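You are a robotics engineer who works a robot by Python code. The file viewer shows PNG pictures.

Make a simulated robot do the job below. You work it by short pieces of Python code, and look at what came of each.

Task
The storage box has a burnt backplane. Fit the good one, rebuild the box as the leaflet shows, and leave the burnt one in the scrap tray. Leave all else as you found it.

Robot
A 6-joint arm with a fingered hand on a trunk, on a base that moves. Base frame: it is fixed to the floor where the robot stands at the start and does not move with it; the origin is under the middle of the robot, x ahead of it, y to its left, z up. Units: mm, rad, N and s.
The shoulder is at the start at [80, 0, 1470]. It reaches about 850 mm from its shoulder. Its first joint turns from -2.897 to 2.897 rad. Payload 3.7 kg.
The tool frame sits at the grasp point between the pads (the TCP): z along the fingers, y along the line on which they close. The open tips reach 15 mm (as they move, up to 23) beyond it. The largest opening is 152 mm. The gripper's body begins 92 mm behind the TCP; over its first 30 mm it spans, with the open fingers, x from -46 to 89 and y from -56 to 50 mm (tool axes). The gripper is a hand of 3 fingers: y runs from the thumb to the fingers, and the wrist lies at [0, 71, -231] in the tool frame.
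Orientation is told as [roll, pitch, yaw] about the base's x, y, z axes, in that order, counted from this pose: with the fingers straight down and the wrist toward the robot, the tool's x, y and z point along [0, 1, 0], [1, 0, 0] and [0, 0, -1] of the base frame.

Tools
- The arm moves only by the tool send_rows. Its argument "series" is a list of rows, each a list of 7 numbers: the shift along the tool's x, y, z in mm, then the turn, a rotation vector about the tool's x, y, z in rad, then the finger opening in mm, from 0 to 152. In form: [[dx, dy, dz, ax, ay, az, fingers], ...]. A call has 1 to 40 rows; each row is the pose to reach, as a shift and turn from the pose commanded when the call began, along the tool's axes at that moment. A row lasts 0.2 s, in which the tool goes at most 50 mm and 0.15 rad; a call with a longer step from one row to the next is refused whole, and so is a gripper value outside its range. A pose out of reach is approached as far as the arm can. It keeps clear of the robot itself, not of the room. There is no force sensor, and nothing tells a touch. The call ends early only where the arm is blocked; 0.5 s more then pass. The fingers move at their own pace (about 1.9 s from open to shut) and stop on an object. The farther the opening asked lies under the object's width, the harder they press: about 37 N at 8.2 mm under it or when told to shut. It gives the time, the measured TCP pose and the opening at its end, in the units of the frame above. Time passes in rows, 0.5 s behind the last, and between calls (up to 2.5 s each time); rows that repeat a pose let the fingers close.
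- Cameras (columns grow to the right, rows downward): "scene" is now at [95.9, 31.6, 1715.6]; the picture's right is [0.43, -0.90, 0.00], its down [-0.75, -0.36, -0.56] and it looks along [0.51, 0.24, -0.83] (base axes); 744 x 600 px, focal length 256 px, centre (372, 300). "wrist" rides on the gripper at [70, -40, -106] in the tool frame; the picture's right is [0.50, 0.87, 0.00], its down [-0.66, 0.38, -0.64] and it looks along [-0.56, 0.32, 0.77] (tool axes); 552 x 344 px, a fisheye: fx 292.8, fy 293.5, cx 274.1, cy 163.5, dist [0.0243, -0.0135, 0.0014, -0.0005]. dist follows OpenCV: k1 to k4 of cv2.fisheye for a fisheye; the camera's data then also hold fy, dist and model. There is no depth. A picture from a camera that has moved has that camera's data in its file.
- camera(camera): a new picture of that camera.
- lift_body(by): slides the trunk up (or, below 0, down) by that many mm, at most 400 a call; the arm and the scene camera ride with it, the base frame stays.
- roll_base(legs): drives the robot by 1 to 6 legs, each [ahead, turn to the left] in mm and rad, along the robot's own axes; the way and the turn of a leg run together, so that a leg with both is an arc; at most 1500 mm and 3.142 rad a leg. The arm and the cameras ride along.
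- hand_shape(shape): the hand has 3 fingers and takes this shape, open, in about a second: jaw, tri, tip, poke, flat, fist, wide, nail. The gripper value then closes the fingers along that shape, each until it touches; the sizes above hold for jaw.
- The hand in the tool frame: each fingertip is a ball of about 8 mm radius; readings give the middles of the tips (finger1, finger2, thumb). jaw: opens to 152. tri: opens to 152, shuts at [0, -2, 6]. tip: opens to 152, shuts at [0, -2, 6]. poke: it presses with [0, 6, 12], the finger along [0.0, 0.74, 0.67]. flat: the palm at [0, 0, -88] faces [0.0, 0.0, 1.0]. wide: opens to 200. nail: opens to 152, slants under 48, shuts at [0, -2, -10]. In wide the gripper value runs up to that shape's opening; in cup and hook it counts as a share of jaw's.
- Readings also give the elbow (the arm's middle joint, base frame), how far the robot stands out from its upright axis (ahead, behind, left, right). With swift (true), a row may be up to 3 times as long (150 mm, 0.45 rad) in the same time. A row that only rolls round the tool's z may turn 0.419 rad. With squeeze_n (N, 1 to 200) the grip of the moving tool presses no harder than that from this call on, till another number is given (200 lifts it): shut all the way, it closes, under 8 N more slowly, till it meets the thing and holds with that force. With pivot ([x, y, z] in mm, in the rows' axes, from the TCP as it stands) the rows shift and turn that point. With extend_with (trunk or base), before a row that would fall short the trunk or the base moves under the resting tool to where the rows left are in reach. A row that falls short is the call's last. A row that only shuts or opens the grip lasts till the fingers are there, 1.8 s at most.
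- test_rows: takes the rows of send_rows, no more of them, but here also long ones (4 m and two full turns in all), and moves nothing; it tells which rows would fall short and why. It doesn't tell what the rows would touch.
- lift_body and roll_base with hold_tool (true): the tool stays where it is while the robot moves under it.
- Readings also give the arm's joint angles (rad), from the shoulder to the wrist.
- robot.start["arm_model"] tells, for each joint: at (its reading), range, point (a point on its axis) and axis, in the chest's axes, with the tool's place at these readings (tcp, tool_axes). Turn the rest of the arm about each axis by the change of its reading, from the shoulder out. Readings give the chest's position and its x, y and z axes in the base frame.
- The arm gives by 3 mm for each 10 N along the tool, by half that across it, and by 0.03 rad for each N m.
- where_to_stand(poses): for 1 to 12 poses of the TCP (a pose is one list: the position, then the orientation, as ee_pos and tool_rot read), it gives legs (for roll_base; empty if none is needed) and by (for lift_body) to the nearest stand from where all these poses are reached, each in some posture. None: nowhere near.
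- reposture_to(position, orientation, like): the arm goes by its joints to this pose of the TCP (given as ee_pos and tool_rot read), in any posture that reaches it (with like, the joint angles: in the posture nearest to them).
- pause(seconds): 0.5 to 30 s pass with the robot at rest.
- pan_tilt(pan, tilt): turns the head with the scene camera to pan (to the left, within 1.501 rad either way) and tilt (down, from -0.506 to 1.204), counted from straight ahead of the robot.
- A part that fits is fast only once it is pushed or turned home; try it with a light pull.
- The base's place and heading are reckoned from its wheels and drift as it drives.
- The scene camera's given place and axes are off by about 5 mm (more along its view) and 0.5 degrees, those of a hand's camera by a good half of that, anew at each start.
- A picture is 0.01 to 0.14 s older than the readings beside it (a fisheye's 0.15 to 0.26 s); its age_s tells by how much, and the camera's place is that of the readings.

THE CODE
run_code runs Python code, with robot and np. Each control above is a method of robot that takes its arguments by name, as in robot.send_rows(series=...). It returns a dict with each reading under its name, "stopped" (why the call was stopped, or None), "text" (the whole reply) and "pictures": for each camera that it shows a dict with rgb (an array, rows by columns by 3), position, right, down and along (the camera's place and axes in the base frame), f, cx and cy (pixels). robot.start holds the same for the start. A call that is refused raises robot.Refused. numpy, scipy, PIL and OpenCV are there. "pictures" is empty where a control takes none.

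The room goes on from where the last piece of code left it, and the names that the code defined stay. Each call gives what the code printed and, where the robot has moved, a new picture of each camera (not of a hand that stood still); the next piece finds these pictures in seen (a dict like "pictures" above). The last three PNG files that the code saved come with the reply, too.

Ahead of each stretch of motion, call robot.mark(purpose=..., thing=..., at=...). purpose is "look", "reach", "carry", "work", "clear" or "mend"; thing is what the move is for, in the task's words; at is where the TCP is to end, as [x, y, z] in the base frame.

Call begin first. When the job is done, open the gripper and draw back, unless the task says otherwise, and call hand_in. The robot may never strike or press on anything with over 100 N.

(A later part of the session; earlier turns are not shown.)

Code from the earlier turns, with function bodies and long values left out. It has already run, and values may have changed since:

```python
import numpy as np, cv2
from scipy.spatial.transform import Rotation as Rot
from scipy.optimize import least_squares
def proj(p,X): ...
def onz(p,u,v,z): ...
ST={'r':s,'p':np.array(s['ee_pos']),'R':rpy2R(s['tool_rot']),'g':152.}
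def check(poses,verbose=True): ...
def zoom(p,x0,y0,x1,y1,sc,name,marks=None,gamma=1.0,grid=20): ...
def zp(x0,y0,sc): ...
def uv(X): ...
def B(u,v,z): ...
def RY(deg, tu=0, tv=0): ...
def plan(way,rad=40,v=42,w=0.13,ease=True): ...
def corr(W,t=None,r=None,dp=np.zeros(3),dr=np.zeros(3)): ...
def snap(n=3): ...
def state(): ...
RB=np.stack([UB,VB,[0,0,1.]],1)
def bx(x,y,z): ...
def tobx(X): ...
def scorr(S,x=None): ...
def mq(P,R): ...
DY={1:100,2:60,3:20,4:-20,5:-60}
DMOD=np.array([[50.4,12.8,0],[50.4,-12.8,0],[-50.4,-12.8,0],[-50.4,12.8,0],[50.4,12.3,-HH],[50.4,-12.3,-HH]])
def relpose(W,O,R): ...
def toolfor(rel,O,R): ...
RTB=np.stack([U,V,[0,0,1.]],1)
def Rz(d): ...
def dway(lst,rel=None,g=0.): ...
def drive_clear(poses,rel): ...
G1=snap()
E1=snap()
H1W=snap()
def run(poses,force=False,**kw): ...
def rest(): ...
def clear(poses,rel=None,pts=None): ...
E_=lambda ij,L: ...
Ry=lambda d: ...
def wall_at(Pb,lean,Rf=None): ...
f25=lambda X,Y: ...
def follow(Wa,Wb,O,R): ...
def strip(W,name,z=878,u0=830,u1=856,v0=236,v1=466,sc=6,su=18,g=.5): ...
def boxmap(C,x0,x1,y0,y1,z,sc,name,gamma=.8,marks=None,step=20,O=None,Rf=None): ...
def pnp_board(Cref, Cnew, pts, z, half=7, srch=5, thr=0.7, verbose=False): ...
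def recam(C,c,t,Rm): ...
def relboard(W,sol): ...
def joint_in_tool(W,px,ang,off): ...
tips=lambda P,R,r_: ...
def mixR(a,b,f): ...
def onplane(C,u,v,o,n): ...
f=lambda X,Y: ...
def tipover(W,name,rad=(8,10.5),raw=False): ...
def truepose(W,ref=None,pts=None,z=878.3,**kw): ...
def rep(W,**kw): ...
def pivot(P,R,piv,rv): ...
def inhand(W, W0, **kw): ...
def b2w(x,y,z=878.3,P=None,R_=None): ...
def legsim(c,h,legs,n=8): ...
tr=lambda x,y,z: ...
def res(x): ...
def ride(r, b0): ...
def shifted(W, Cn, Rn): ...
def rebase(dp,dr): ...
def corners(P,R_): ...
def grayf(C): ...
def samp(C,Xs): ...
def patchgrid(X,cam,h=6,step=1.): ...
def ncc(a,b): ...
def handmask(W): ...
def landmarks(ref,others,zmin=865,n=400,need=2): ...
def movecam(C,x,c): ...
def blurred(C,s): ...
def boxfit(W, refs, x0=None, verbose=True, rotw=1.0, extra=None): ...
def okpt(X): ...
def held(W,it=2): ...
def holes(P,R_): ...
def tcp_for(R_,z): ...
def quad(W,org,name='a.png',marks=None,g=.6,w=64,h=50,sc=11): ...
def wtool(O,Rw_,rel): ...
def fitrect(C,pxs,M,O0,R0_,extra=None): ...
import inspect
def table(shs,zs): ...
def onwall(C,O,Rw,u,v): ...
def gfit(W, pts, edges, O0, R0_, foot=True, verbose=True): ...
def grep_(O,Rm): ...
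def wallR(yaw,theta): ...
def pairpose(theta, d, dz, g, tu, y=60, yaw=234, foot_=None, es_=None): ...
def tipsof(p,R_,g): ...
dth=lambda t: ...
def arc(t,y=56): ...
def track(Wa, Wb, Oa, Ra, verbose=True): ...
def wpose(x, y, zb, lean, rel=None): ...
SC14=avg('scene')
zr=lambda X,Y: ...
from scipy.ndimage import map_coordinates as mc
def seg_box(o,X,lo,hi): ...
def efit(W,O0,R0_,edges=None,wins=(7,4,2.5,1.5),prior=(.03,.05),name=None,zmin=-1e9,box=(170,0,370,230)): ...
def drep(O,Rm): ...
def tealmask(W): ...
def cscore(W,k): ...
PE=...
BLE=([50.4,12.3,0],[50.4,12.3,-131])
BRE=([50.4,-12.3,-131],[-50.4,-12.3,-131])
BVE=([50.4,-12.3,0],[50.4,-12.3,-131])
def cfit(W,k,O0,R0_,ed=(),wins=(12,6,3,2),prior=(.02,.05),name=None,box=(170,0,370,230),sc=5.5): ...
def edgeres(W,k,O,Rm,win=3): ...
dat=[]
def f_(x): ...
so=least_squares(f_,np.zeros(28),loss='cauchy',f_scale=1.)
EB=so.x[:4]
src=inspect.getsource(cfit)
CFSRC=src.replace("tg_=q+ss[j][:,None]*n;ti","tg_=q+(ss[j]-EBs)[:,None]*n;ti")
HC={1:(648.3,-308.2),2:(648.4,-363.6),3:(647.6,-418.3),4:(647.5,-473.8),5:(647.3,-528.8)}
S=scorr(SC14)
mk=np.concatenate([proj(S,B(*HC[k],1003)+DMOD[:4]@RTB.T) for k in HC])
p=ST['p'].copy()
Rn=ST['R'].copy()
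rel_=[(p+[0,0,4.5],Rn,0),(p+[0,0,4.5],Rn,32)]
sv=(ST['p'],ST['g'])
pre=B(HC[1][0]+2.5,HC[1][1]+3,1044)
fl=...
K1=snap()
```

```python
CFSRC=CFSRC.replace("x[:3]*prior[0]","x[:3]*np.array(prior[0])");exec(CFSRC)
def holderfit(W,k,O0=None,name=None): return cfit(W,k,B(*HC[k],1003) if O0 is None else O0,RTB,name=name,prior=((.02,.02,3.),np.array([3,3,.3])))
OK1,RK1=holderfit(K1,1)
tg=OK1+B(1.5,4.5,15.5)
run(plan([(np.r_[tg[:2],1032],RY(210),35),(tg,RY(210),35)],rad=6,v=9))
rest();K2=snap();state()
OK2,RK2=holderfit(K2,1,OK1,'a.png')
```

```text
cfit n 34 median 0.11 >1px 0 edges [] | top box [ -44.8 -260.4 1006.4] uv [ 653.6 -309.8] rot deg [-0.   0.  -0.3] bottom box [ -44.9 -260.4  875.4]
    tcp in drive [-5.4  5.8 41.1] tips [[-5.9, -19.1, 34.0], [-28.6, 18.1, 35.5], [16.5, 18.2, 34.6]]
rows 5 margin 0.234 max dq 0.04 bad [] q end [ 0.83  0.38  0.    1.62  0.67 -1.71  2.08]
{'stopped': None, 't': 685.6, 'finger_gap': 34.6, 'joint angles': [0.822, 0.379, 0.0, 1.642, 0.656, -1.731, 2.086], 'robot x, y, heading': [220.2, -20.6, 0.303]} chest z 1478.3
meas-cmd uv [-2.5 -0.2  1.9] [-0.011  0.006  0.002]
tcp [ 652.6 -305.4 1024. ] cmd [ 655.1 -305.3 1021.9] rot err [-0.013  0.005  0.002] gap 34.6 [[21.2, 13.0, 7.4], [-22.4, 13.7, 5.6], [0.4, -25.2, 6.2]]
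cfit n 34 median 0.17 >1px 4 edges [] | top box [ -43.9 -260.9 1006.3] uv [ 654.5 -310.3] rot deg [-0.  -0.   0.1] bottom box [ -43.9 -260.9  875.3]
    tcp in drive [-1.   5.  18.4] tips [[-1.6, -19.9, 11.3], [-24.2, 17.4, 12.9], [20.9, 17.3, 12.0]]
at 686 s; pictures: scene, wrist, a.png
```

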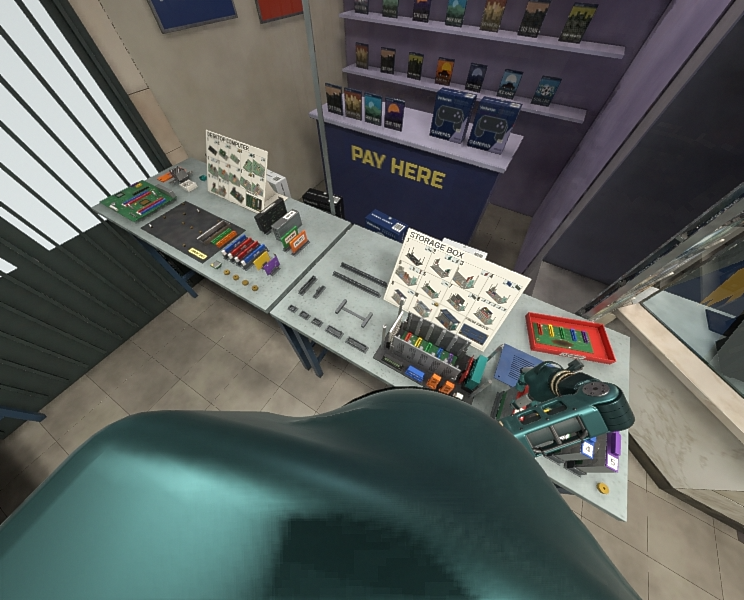

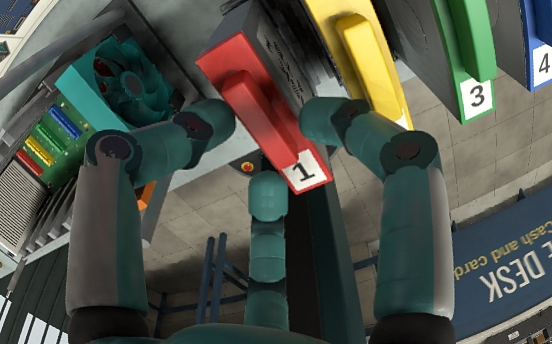

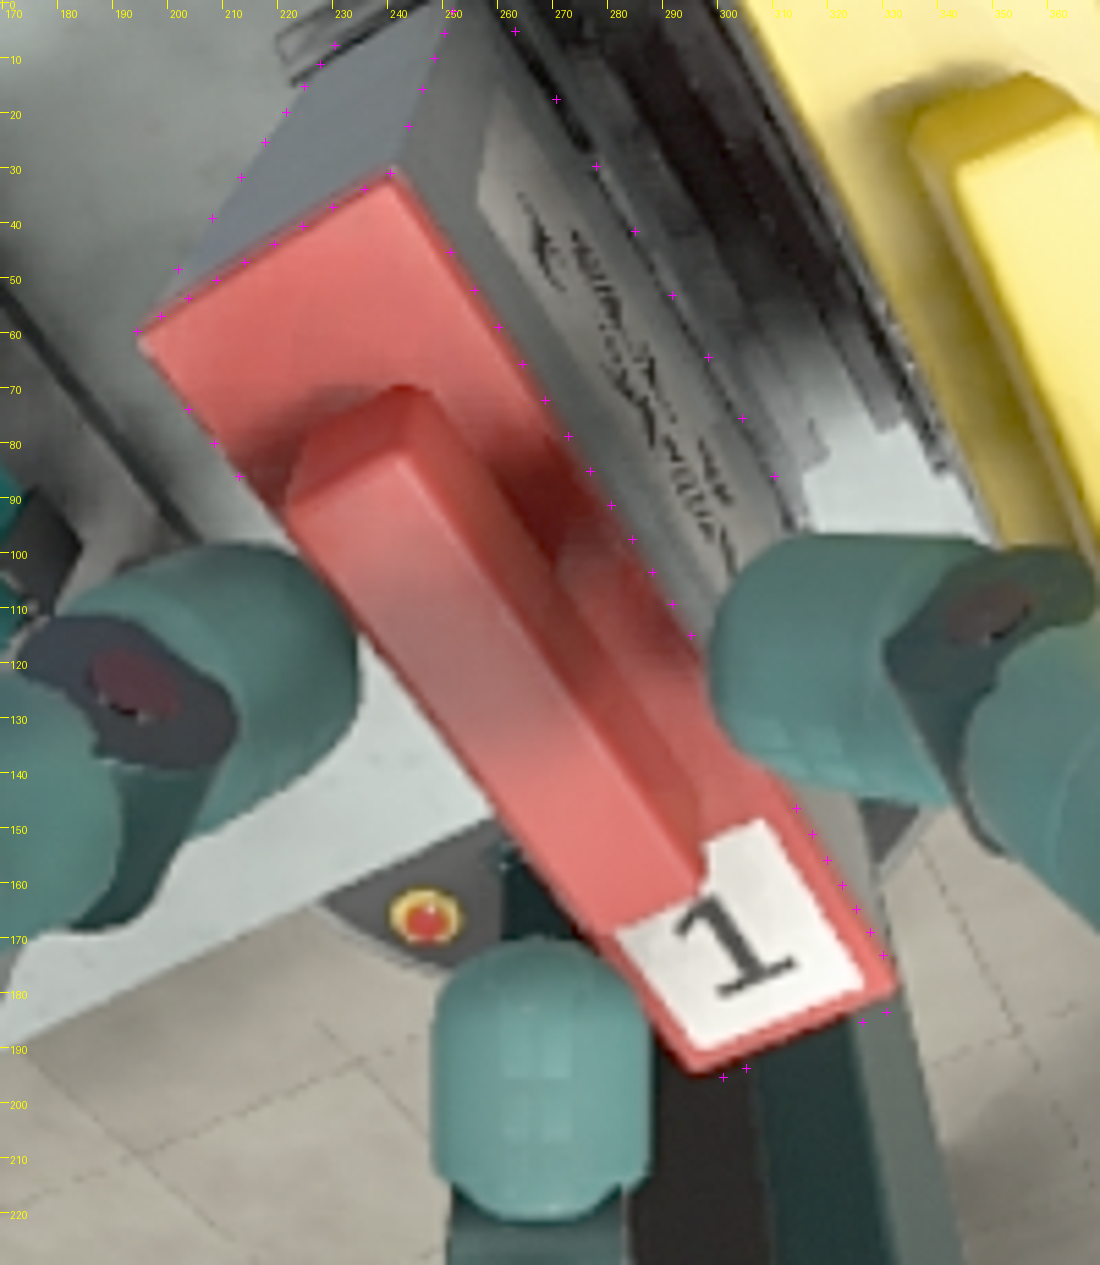

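```python
def dclose(dx,dy,dz,sq=23):
    p=ST['p']+B(dx,dy,dz)
    run([(p+B(0,2,0),RY(210),22.),(p+B(0,4,0),RY(210,0,-.7),10.),(p+B(0,4.8,0),RY(210,0,-1.3),0.)],squeeze_n=sq)
dclose(1.5,0,-1.4)
rest();K3=snap();state()
OK3,RK3=cfit(K3,1,OK2,RTB,name='a.png',prior=(.02,.3))
```

```text
rows 3 margin 0.3 max dq 0.03 bad [] q end [ 0.81  0.37  0.    1.64  0.64 -1.7   2.08]
{'stopped': None, 't': 687.9, 'finger_gap': 19.2, 'joint angles': [0.805, 0.361, 0.0, 1.665, 0.637, -1.719, 2.091], 'robot x, y, heading': [220.2, -20.6, 0.303]} chest z 1477.8
meas-cmd uv [-2.5 -0.5  1.2] [-0.006  0.008  0.003]
tcp [ 654.1 -301.  1021.9] cmd [ 656.6 -300.5 1020.5] rot err [-0.006  0.008  0.003] gap 17.6 [[16.2, 9.3, 6.0], [-10.2, 6.4, 3.2], [0.3, -12.3, 3.9]]
cfit n 35 median 0.06 >1px 0 edges [] | top box [ -45.9 -258.2 1003.3] uv [ 652.5 -307.6] rot deg [0.4 1.5 0.2] bottom box [ -49.3 -257.3  872.3]
    tcp in drive [ 0.8  7.8 18.4] tips [[1.0, -11.1, 13.1], [-9.8, 13.3, 14.8], [11.7, 13.6, 14.5]]
at 688 s; pictures: scene, wrist, a.png
```

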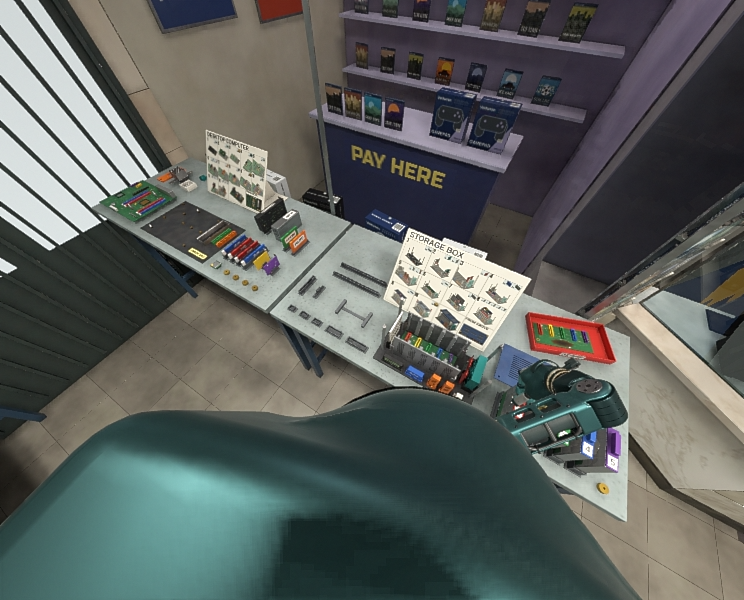

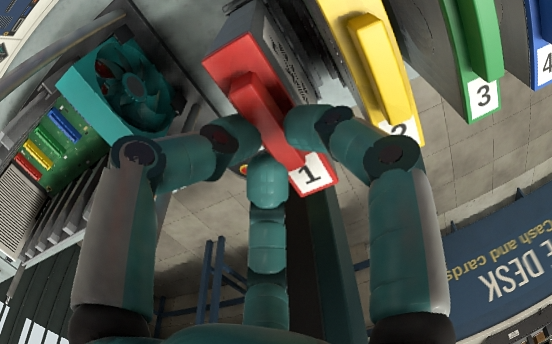

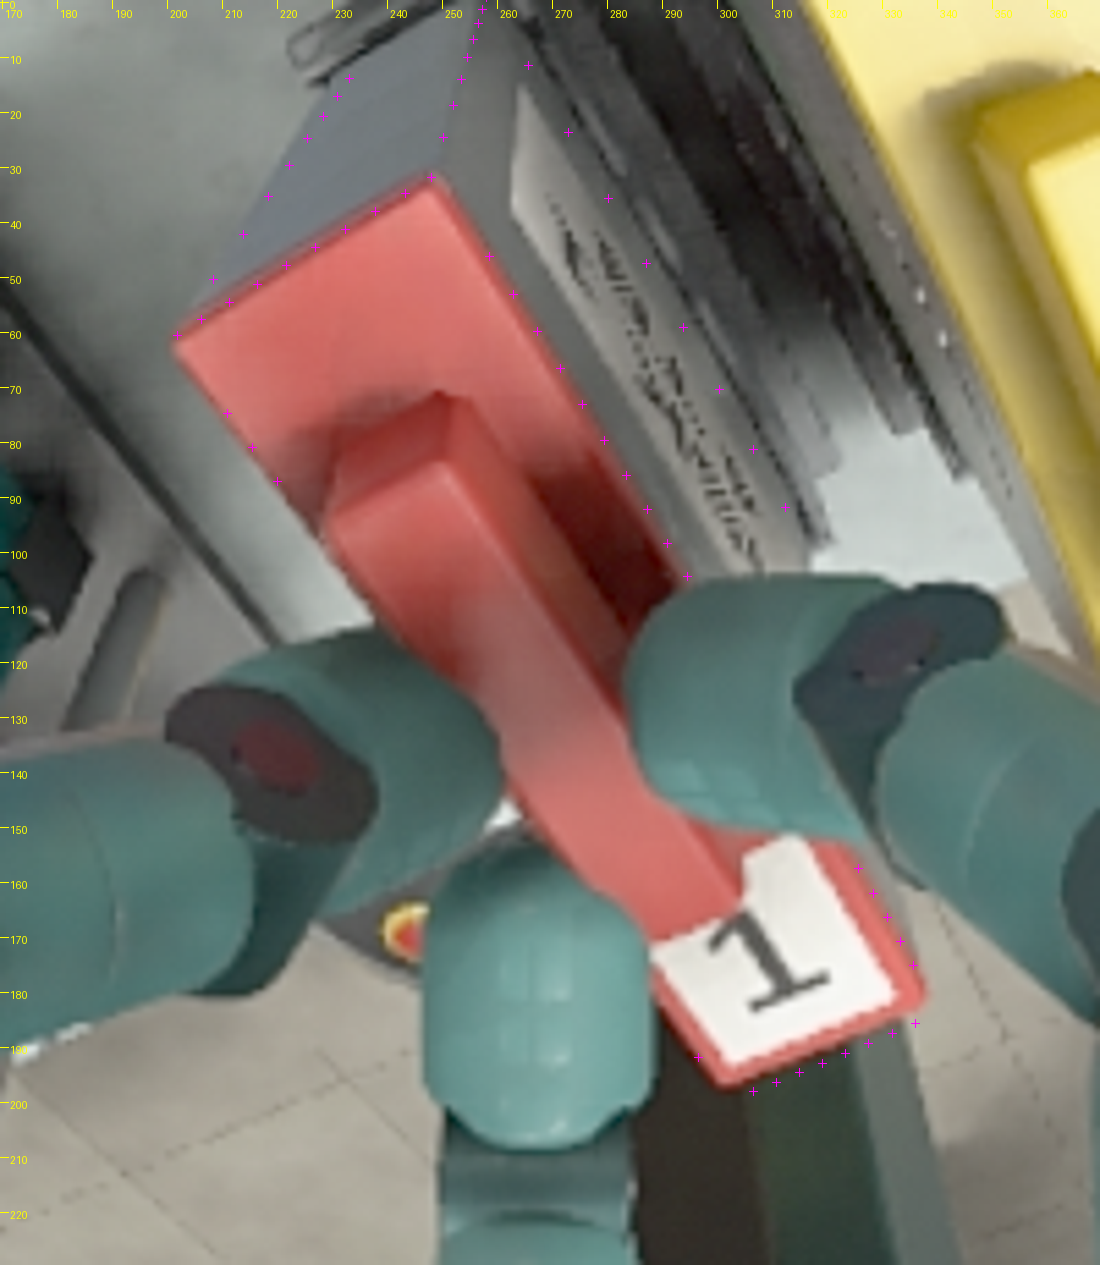

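```python
robot.mark(purpose="carry",thing="drive 1",at=bx(1,109,1036).tolist())
p=ST['p'].copy()
run([(p+B(0,.5,d_),ST['R'],0) for d_ in (2,5,9,13)])
rest();K4=snap();state()
OK4,RK4=cfit(K4,1,OK3+[0,0,12],RK3,name='a.png',prior=(.02,.3))
```

```text
rows 4 margin 0.267 max dq 0.01 bad [] q end [ 0.81  0.38  0.    1.68  0.65 -1.74  2.11]
{'stopped': None, 't': 690.5, 'finger_gap': 17.4, 'joint angles': [0.801, 0.372, 0.0, 1.7, 0.641, -1.754, 2.121], 'robot x, y, heading': [220.2, -20.6, 0.303]} chest z 1477.9
meas-cmd uv [-2.1  0.4  1.2] [-0.006  0.008  0.001]
tcp [ 654.5 -299.6 1034.7] cmd [ 656.6 -300.  1033.5] rot err [-0.006  0.008  0.003] gap 17.6 [[15.4, 9.2, 5.9], [-10.2, 6.4, 3.2], [-0.7, -10.6, 2.1]]
cfit n 31 median 0.17 >1px 0 edges [] | top box [ -46.2 -256.9 1017.2] uv [ 652.2 -306.3] rot deg [0.5 1.4 0.2] bottom box [ -49.4 -255.7  886.3]
    tcp in drive [ 0.9  8.1 18.5] tips [[0.8, -10.0, 13.3], [-9.7, 13.6, 14.9], [9.8, 14.0, 16.4]]
at 691 s; pictures: scene, wrist, a.png
```

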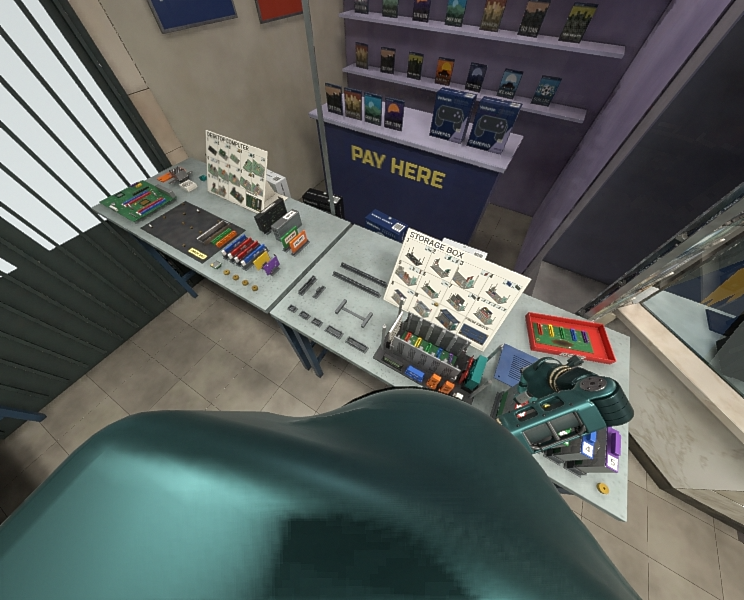

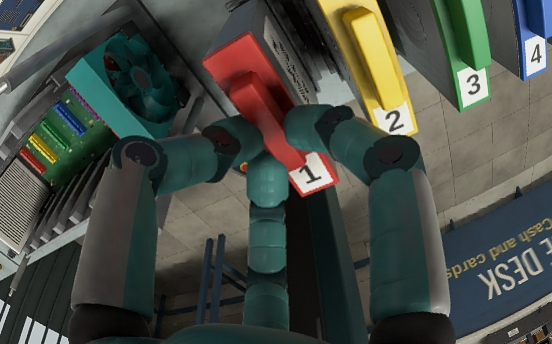

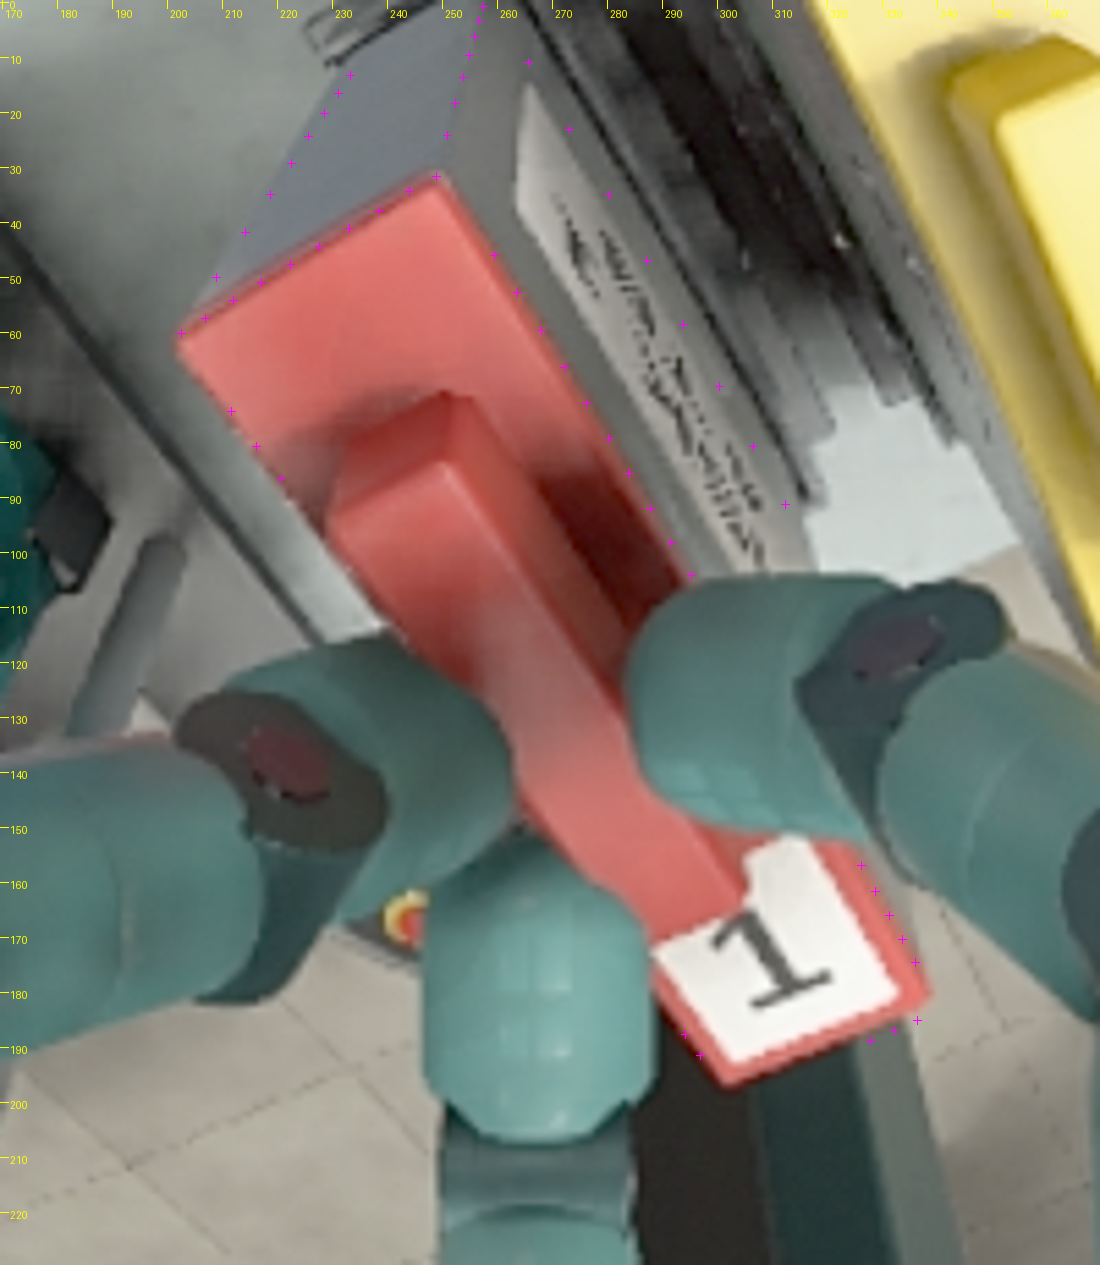

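```python
REL=relpose(K4,OK4,RK4);print(REL)
def dR(pitch=0,roll=0,yaw=0): return RB@Rz(yaw)@Ry(-pitch)@Rot.from_euler('x',roll,degrees=True).as_matrix()
for z in (1195,1165):
  for x in (-10,30,80,125):
    print(z,x,[[ (mq(*toolfor(REL,bx(x,y,z),dR(pt))) or (-9,))[0].__float__() for y in (-230,-162,-100,0,100)] for pt in (0,5)])
for y in (100,20,-60): print(y,[[mq(*toolfor(REL,bx(-5,y,z),dR(pt)))[0].item() for z in (1145,1130,1100,1020)] for pt in (0,5)])
```

```text
(array([ 2.952,  6.761, 16.397]), array([[ 0.5  , -0.865,  0.039],
       [-0.865, -0.501, -0.005],
       [ 0.024, -0.031, -0.999]]))
1195 -10 [[-0.08, -0.1, -0.12, -0.1, -0.05], [-0.03, -0.05, -0.06, -0.05, 0.0]]
1195 30 [[0.01, -0.01, -0.02, -0.01, 0.04], [0.06, 0.04, 0.03, 0.04, 0.06]]
1195 80 [[0.14, 0.11, 0.1, 0.12, 0.08], [0.18, 0.15, 0.15, 0.16, 0.09]]
1195 125 [[0.27, 0.24, 0.23, 0.24, 0.11], [0.3, 0.27, 0.26, 0.26, 0.13]]
1165 -10 [[-0.02, -0.03, -0.03, -0.01, 0.02], [0.04, 0.02, 0.02, 0.05, 0.05]]
1165 30 [[0.07, 0.06, 0.05, 0.08, 0.05], [0.12, 0.11, 0.11, 0.13, 0.07]]
1165 80 [[0.2, 0.17, 0.17, 0.2, 0.09], [0.24, 0.22, 0.22, 0.24, 0.11]]
1165 125 [[0.33, 0.3, 0.29, 0.27, 0.13], [0.36, 0.33, 0.33, 0.28, 0.14]]
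100 [[0.04, 0.05, 0.06, 0.1], [0.06, 0.06, 0.08, 0.11]]
20 [[0.07, 0.12, 0.2, 0.28], [0.14, 0.19, 0.22, 0.31]]
-60 [[0.04, 0.09, 0.18, 0.45], [0.1, 0.15, 0.25, 0.5]]
at 691 s; pictures: none, as the robot has not moved
```

```python
XF=-50.8
def dpose(xF,y,zF,pt,roll=0,yaw=0):
    R_=dR(pt,roll,yaw);return bx(xF,y,zF)-R_@np.array([-50.4,0,-131]),R_
def carry(k,O,Rm,force=False,go=True):
    y0=tobx(O)[1];yk=DY[k]+.5
    lst=[(O+[0,0,45],Rm),(bx(-25,y0,1165) if k>1 else bx(-15,y0,1130),dR(3)),(bx(48,-235,1207),dR(5)),(bx(48,-125,1205),dR(5))]
    rads=[25,45,45,45]
    if k<4: lst+=[(bx(12,yk-12,1170),dR(5))];rads+=[25]
    else: lst+=[(bx(20,yk,1175),dR(5))];rads+=[15]
    lst+=[dpose(XF+4.5,yk,1003,5)]
    poses=plan(dway(lst),rad=rads,v=32,w=.08)
    print('clear of posts',drive_clear(poses,REL),'last rows',[tobx(p_+R_@REL[0]).tolist() for p_,R_,_ in poses[-6:]])
    if go: return run(poses)
    check(poses);return poses
poses=carry(1,OK4,RK4,go=False)
print([tobx(p_+R_@REL[0]).tolist() for p_,R_,_ in poses])
```

```text
clear of posts 18.4 last rows [[27.3, -2.4, 1184.9], [22.2, 28.1, 1179.9], [17.0, 58.6, 1174.9], [8.8, 86.3, 1164.3], [-2.1, 97.2, 1146.8], [-7.5, 100.5, 1137.9]]
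rows 20 margin 0.044 max dq 0.09 bad [] q end [-0.2   0.39  0.    2.19  0.11 -1.8   2.94]
[[-46.2, -256.9, 1028.2], [-45.3, -256.9, 1051.6], [-37.1, -256.9, 1081.8], [-23.6, -256.5, 1110.2], [-7.4, -253.4, 1136.9], [11.1, -247.8, 1161.8], [30.1, -239.3, 1185.1], [44.3, -218.0, 1202.2], [48.0, -187.4, 1206.1], [47.8, -156.1, 1205.4], [46.1, -124.9, 1203.4], [42.6, -94.0, 1199.8], [37.6, -63.4, 1194.9], [32.5, -32.9, 1189.9], [27.3, -2.4, 1184.9], [22.2, 28.1, 1179.9], [17.0, 58.6, 1174.9], [8.8, 86.3, 1164.3], [-2.1, 97.2, 1146.8], [-7.5, 100.5, 1137.9]]
at 691 s; pictures: none, as the robot has not moved
```

```python
carry(1,OK4,RK4)
rest();K5=snap();state()
Oe=ST['p']+ST['R']@REL[0];Re=ST['R']@REL[1]
OK5,RK5=cfit(K5,1,Oe,Re,name='a.png',prior=(.02,.3),box=(170,0,400,200),sc=6)
```

```text
clear of posts 18.4 last rows [[27.3, -2.4, 1184.9], [22.2, 28.1, 1179.9], [17.0, 58.6, 1174.9], [8.8, 86.3, 1164.3], [-2.1, 97.2, 1146.8], [-7.5, 100.5, 1137.9]]
rows 20 margin 0.044 max dq 0.09 bad [] q end [-0.2   0.39  0.    2.19  0.11 -1.8   2.94]
{'stopped': None, 't': 695.4, 'finger_gap': 17.0, 'joint angles': [-0.211, 0.391, 0.0, 2.185, 0.091, -1.805, 2.944], 'robot x, y, heading': [220.2, -20.6, 0.303]} chest z 1478.4
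meas-cmd uv [-1.5  2.7 -0.5] [-0.011  0.003  0.001]
tcp [ 694.    60.1 1154.2] cmd [ 695.1   57.3 1154.5] rot err [-0.011  0.003  0.002] gap 17.0 [[16.8, 9.8, 6.4], [-6.7, 4.1, 1.8], [0.8, -7.4, 2.2]]
cfit n 37 median 0.14 >1px 0 edges [] | top box [  -5.6  102.2 1134.7] uv [694.4  52.6] rot deg [ 0.2 -5.   2.2] bottom box [   5.7  102.9 1004.2]
    tcp in drive [ 1.6  8.8 20.1] tips [[0.9, -10.9, 14.6], [-5.1, 12.7, 18.0], [8.5, 11.4, 17.9]]
at 696 s; pictures: scene, wrist, a.png
```

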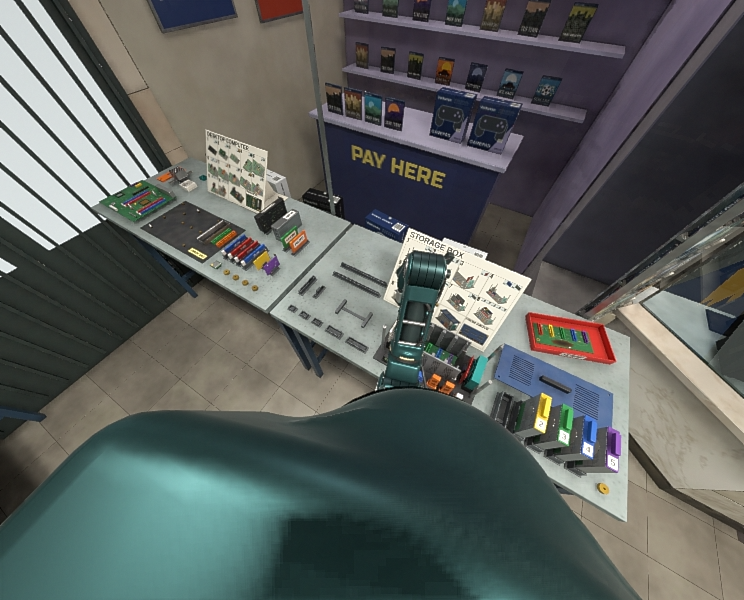

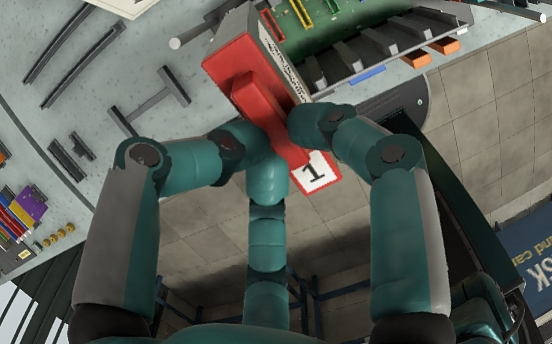

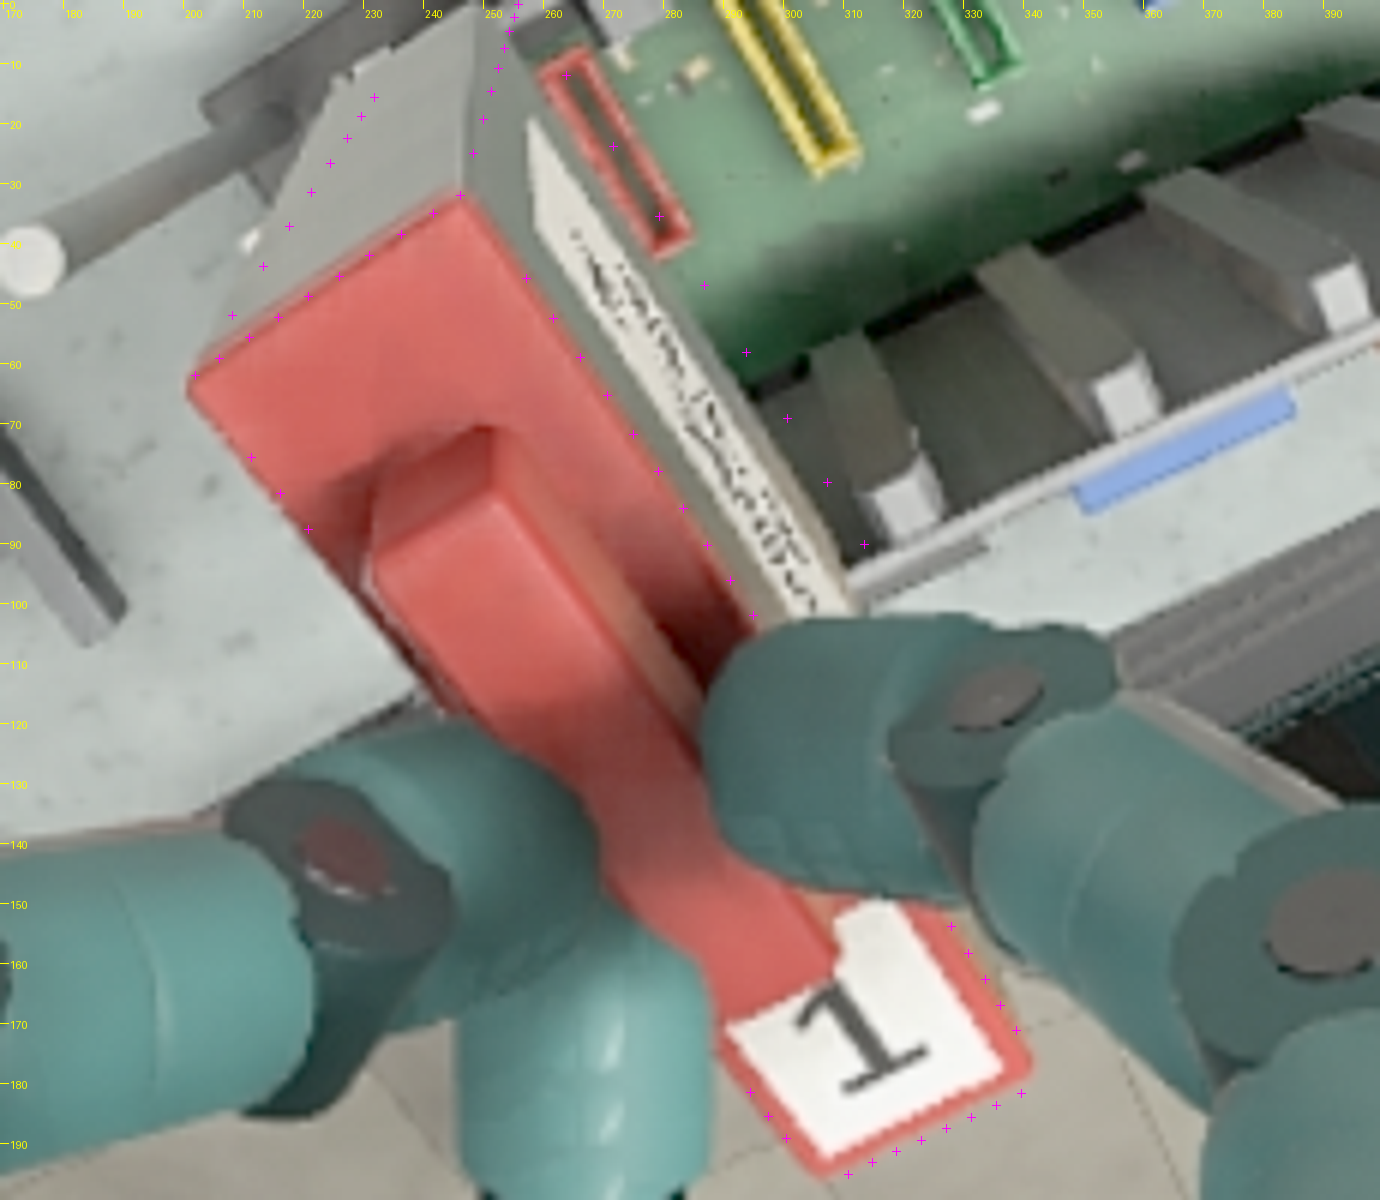

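```python
def bview(W,name='a.png',marks=None): zoom(W,190,0,400,110,6.6,name,gamma=.65,grid=10,marks=marks)
zq=zp(190,0,6.6)
bview(K5)
zoom(K5,205,0,285,50,16,'b.png',gamma=.65,grid=5)
```

```text
at 696 s; pictures: a.png, b.png
```

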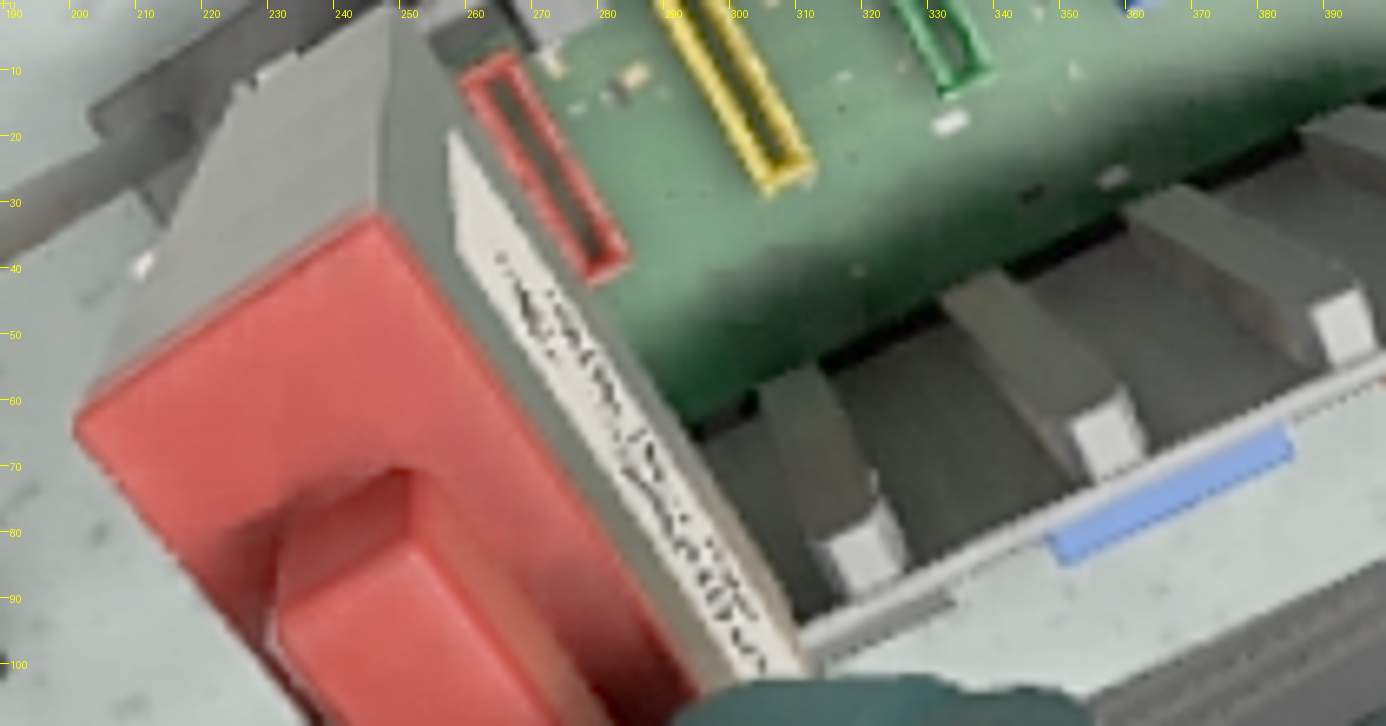

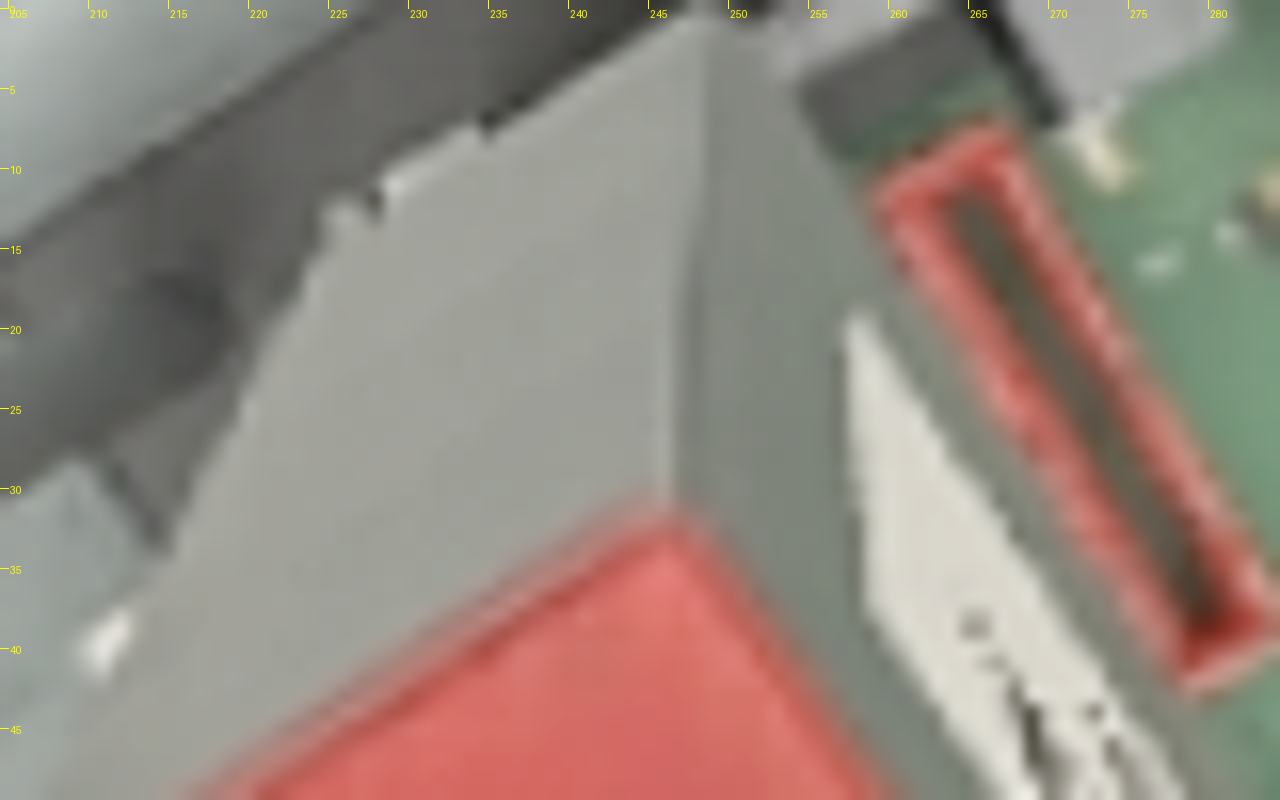

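```python
z16=zp(205,0,16)
RBE=([50.4,12.3,-131],[50.4,-12.3,-131])
ed=[(*BLE,z16(240,420)),(*BLE,z16(175,548)),(*BLE,zq(100,372)),(*BVE,z16(680,400)),(*BVE,z16(703,150)),(*BRE,z16(840,175)),(*BRE,zq(620,335)),(*BRE,zq(700,450)),(*BRE,zq(790,600))]
OK5,RK5=cfit(K5,1,OK5,dR(5,3,2),ed=ed,name='a.png',prior=(.02,.1),box=(190,0,350,130),sc=8,wins=(5,3,2))
CK5=corr(K5)
for q in ((865,560),(1107,440),(1345,328)): print('rib top',tobx(onz(CK5,*zq(*q),994.)))
for q in ((960,556),(1250,412)): print('wall inner top edge',tobx(onz(CK5,*zq(*q),995.)))
print('F',tobx(OK5+RK5@[-50.4,0,-131]),'rear',tobx(OK5+RK5@[50.4,0,-131]))
print('rear wall px',proj(CK5,[bx(x,y,995) for x in (54.5,57.5) for y in (129.5,110,90)]).round(1).tolist())
print('rear bottom px',proj(CK5,OK5+np.array(RBE)@RK5.T).round(1).tolist())
```

```text
cfit n 37 median 0.23 >1px 3 edges [-0.1 -0.1  0.2  0.  -0.   0.2  0.2 -0.6 -0.1] | top box [  -5.4  101.9 1136.5] uv [694.7  52.3] rot deg [ 2.1 -6.5  2.2] bottom box [   9.4  106.8 1006.4]
    tcp in drive [ 1.6  9.7 18. ] tips [[0.9, -10.2, 13.1], [-5.1, 13.5, 16.0], [8.5, 12.3, 15.6]]
rib top [-43.8  80.3 994. ]
rib top [-43.4  40.  994. ]
rib top [-43.3  -0.2 994. ]
wall inner top edge [-49.4  67.3 995. ]
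wall inner top edge [-48.6  18.5 995. ]
F [ -40.7  105.  1000.7] rear [  59.4  108.7 1012.2]
rear wall px [[223.5, 22.3], [241.5, 11.2], [260.7, -0.0], [221.7, 19.6], [239.8, 8.5], [259.0, -2.8]]
rear bottom px [[225.3, 15.1], [249.5, -0.9]]
at 696 s; pictures: a.png
```

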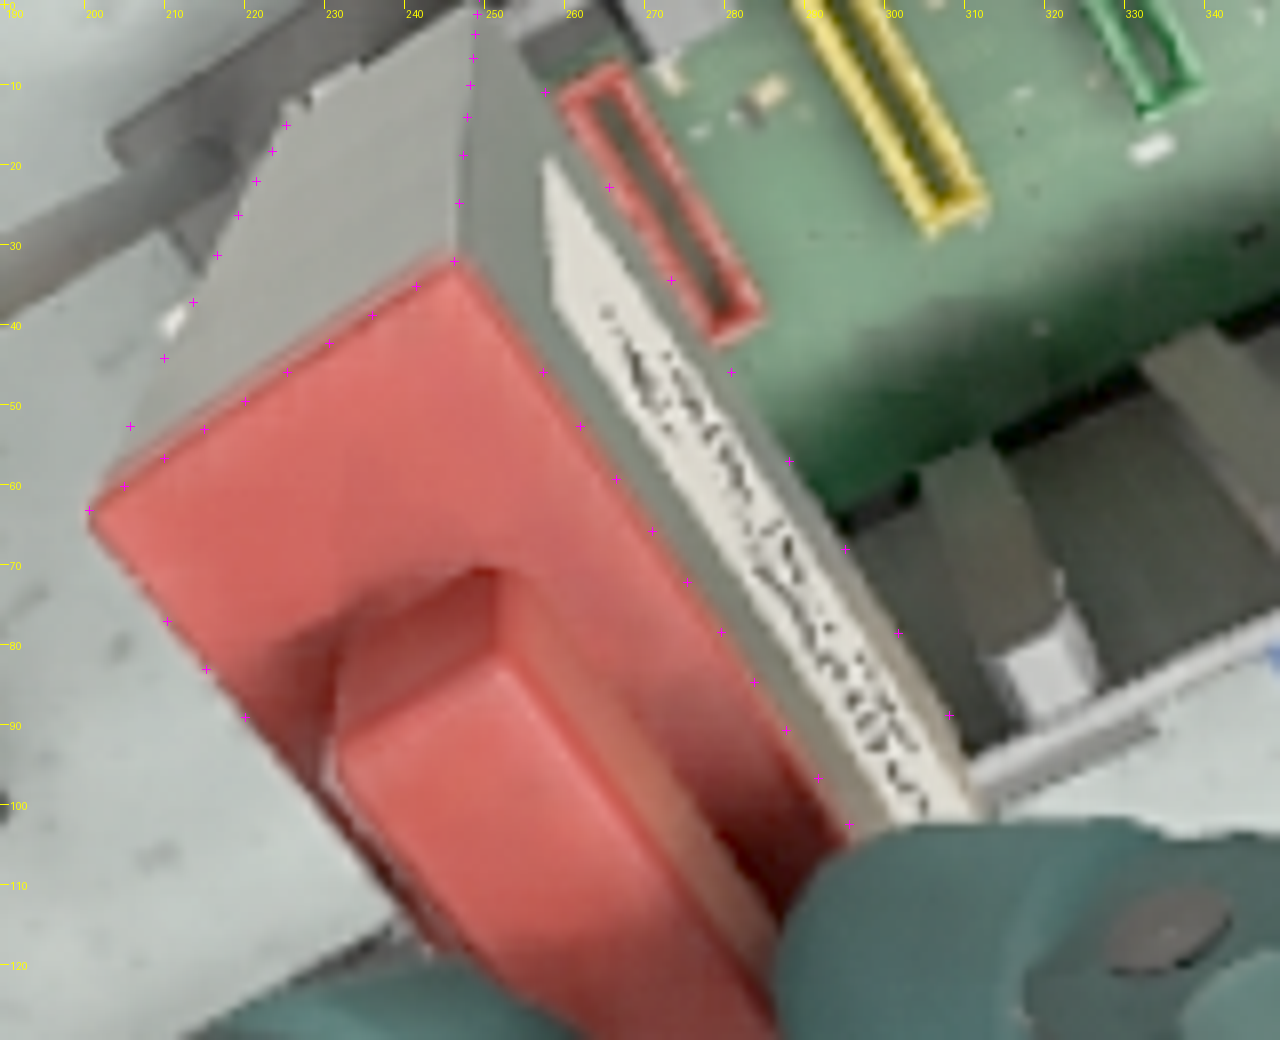

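```python
REL=relpose(K5,OK5,RK5);XF=-49.1;yk=101.
for yw in (0,.7,1.4): print(yw,[mq(*toolfor(REL,*dpose(XF+4.5,yk,z_,pt,0,yw)))[0].item() for z_,pt in ((999,5),(980,4),(955,1),(930,0),(888,0))])
run(plan(dway([dpose(XF+4.5,yk,999,5,0,.7)]),v=4,w=.02))
rest();K6=snap();state()
Oe=ST['p']+ST['R']@REL[0];Re=ST['R']@REL[1]
OK6,RK6=cfit(K6,1,Oe,Re,ed=ed,name='a.png',prior=(.02,.1),box=(190,0,400,110),sc=6.6,wins=(5,3,2))
print('F',tobx(OK6+RK6@[-50.4,0,-131]),'rear',tobx(OK6+RK6@[50.4,0,-131]))
```

```text
0 [0.04, 0.04, 0.04, 0.05, 0.06]
0.7 [0.05, 0.05, 0.05, 0.06, 0.07]
1.4 [0.05, 0.06, 0.06, 0.07, 0.08]
rows 5 margin 0.047 max dq 0.02 bad [] q end [-0.23  0.4   0.    2.16  0.05 -1.82  2.95]
{'stopped': None, 't': 697.1, 'finger_gap': 17.0, 'joint angles': [-0.236, 0.41, 0.0, 2.154, 0.035, -1.829, 2.955], 'robot x, y, heading': [220.2, -20.6, 0.303]} chest z 1478.4
meas-cmd uv [-0.9  1.   0.2] [-0.014  0.006 -0.001]
tcp [ 694.4   58.5 1151.9] cmd [ 695.2   57.5 1151.7] rot err [-0.014  0.006 -0.001] gap 17.0 [[17.4, 10.1, 7.4], [-6.7, 4.1, 1.8], [0.8, -7.4, 2.2]]
cfit n 37 median 0.2 >1px 2 edges [-0.2 -0.1  0.2  0.2  0.1  0.2  0.3 -0.5 -0. ] | top box [  -7.    99.5 1134. ] uv [693.   49.9] rot deg [-0.4 -4.8  0.7] bottom box [   4.    98.7 1003.5]
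    tcp in drive [ 1.8  9.5 18.7] tips [[1.0, -11.1, 12.9], [-5.0, 13.4, 16.7], [8.7, 12.1, 16.3]]
F [-46.2  98.1 999.3] rear [  54.2   99.3 1007.7]
at 698 s; pictures: scene, wrist, a.png
```

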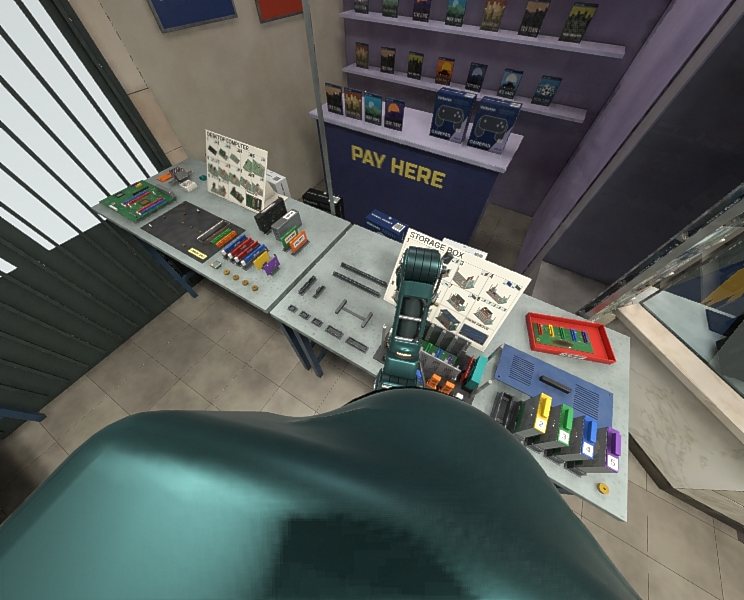

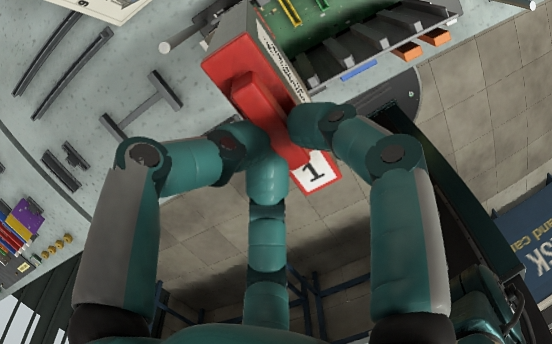

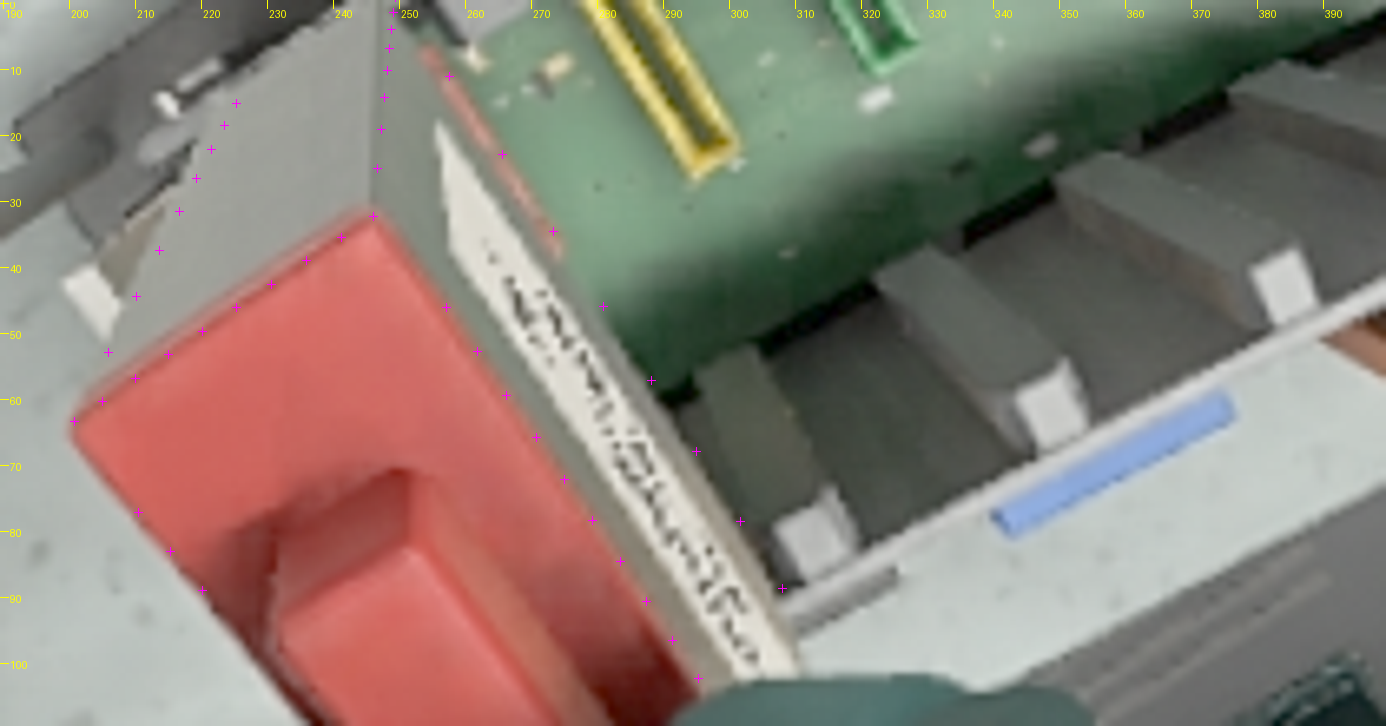

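```python
def bayfit(W,k,bl,bv,br,ribs,wall,O0=None,R0_=None,name='a.png'):
    ed=[(*BLE,zq(*q)) for q in bl]+[(*BVE,zq(*q)) for q in bv]+[(*BRE,zq(*q)) for q in br]
    if O0 is None: O0,R0_=ST['p']+ST['R']@REL[0],ST['R']@REL[1]
    O,Rm=cfit(W,k,O0,R0_,ed=ed,name=name,prior=(.02,.1),box=(190,0,400,110),sc=6.6,wins=(6,3,2));C=corr(W)
    print('ribs',[tobx(onz(C,*zq(*q),994.)).tolist() for q in ribs],'wall',[tobx(onz(C,*zq(*q),995.)).tolist() for q in wall])
    print('F',tobx(O+Rm@[-50.4,0,-131]),'rear',tobx(O+Rm@[50.4,0,-131]));return O,Rm
OK6,RK6=bayfit(K6,1,[(207,130),(165,208),(125,290)],[(372,150),(377,20)],[(420,60),(490,165),(560,268),(660,400),(775,595)],[(815,542),(1050,410),(1283,288)],[(930,515),(1200,368)],name=None)
```

```text
cfit n 42 median 0.26 >1px 10 edges [ 0.2 -0.4 -0.7  0.   0.1  0.   0.3  0.2 -1.4 -0.2] | top box [  -6.7   99.4 1134.8] uv [693.3  49.8] rot deg [ 0.5 -5.2  0.9] bottom box [   5.2  100.5 1004.3]
    tcp in drive [ 1.6  9.9 17.9] tips [[0.8, -10.8, 12.3], [-5.2, 13.7, 15.8], [8.5, 12.5, 15.3]]
ribs [[-44.1, 78.4, 994.0], [-43.5, 38.4, 994.0], [-43.5, -1.7, 994.0]] wall [[-48.7, 61.5, 995.0], [-48.3, 15.3, 995.0]]
F [-45.   99.8 999.7] rear [  55.4  101.2 1008.9]
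at 698 s; pictures: none, as the robot has not moved
```

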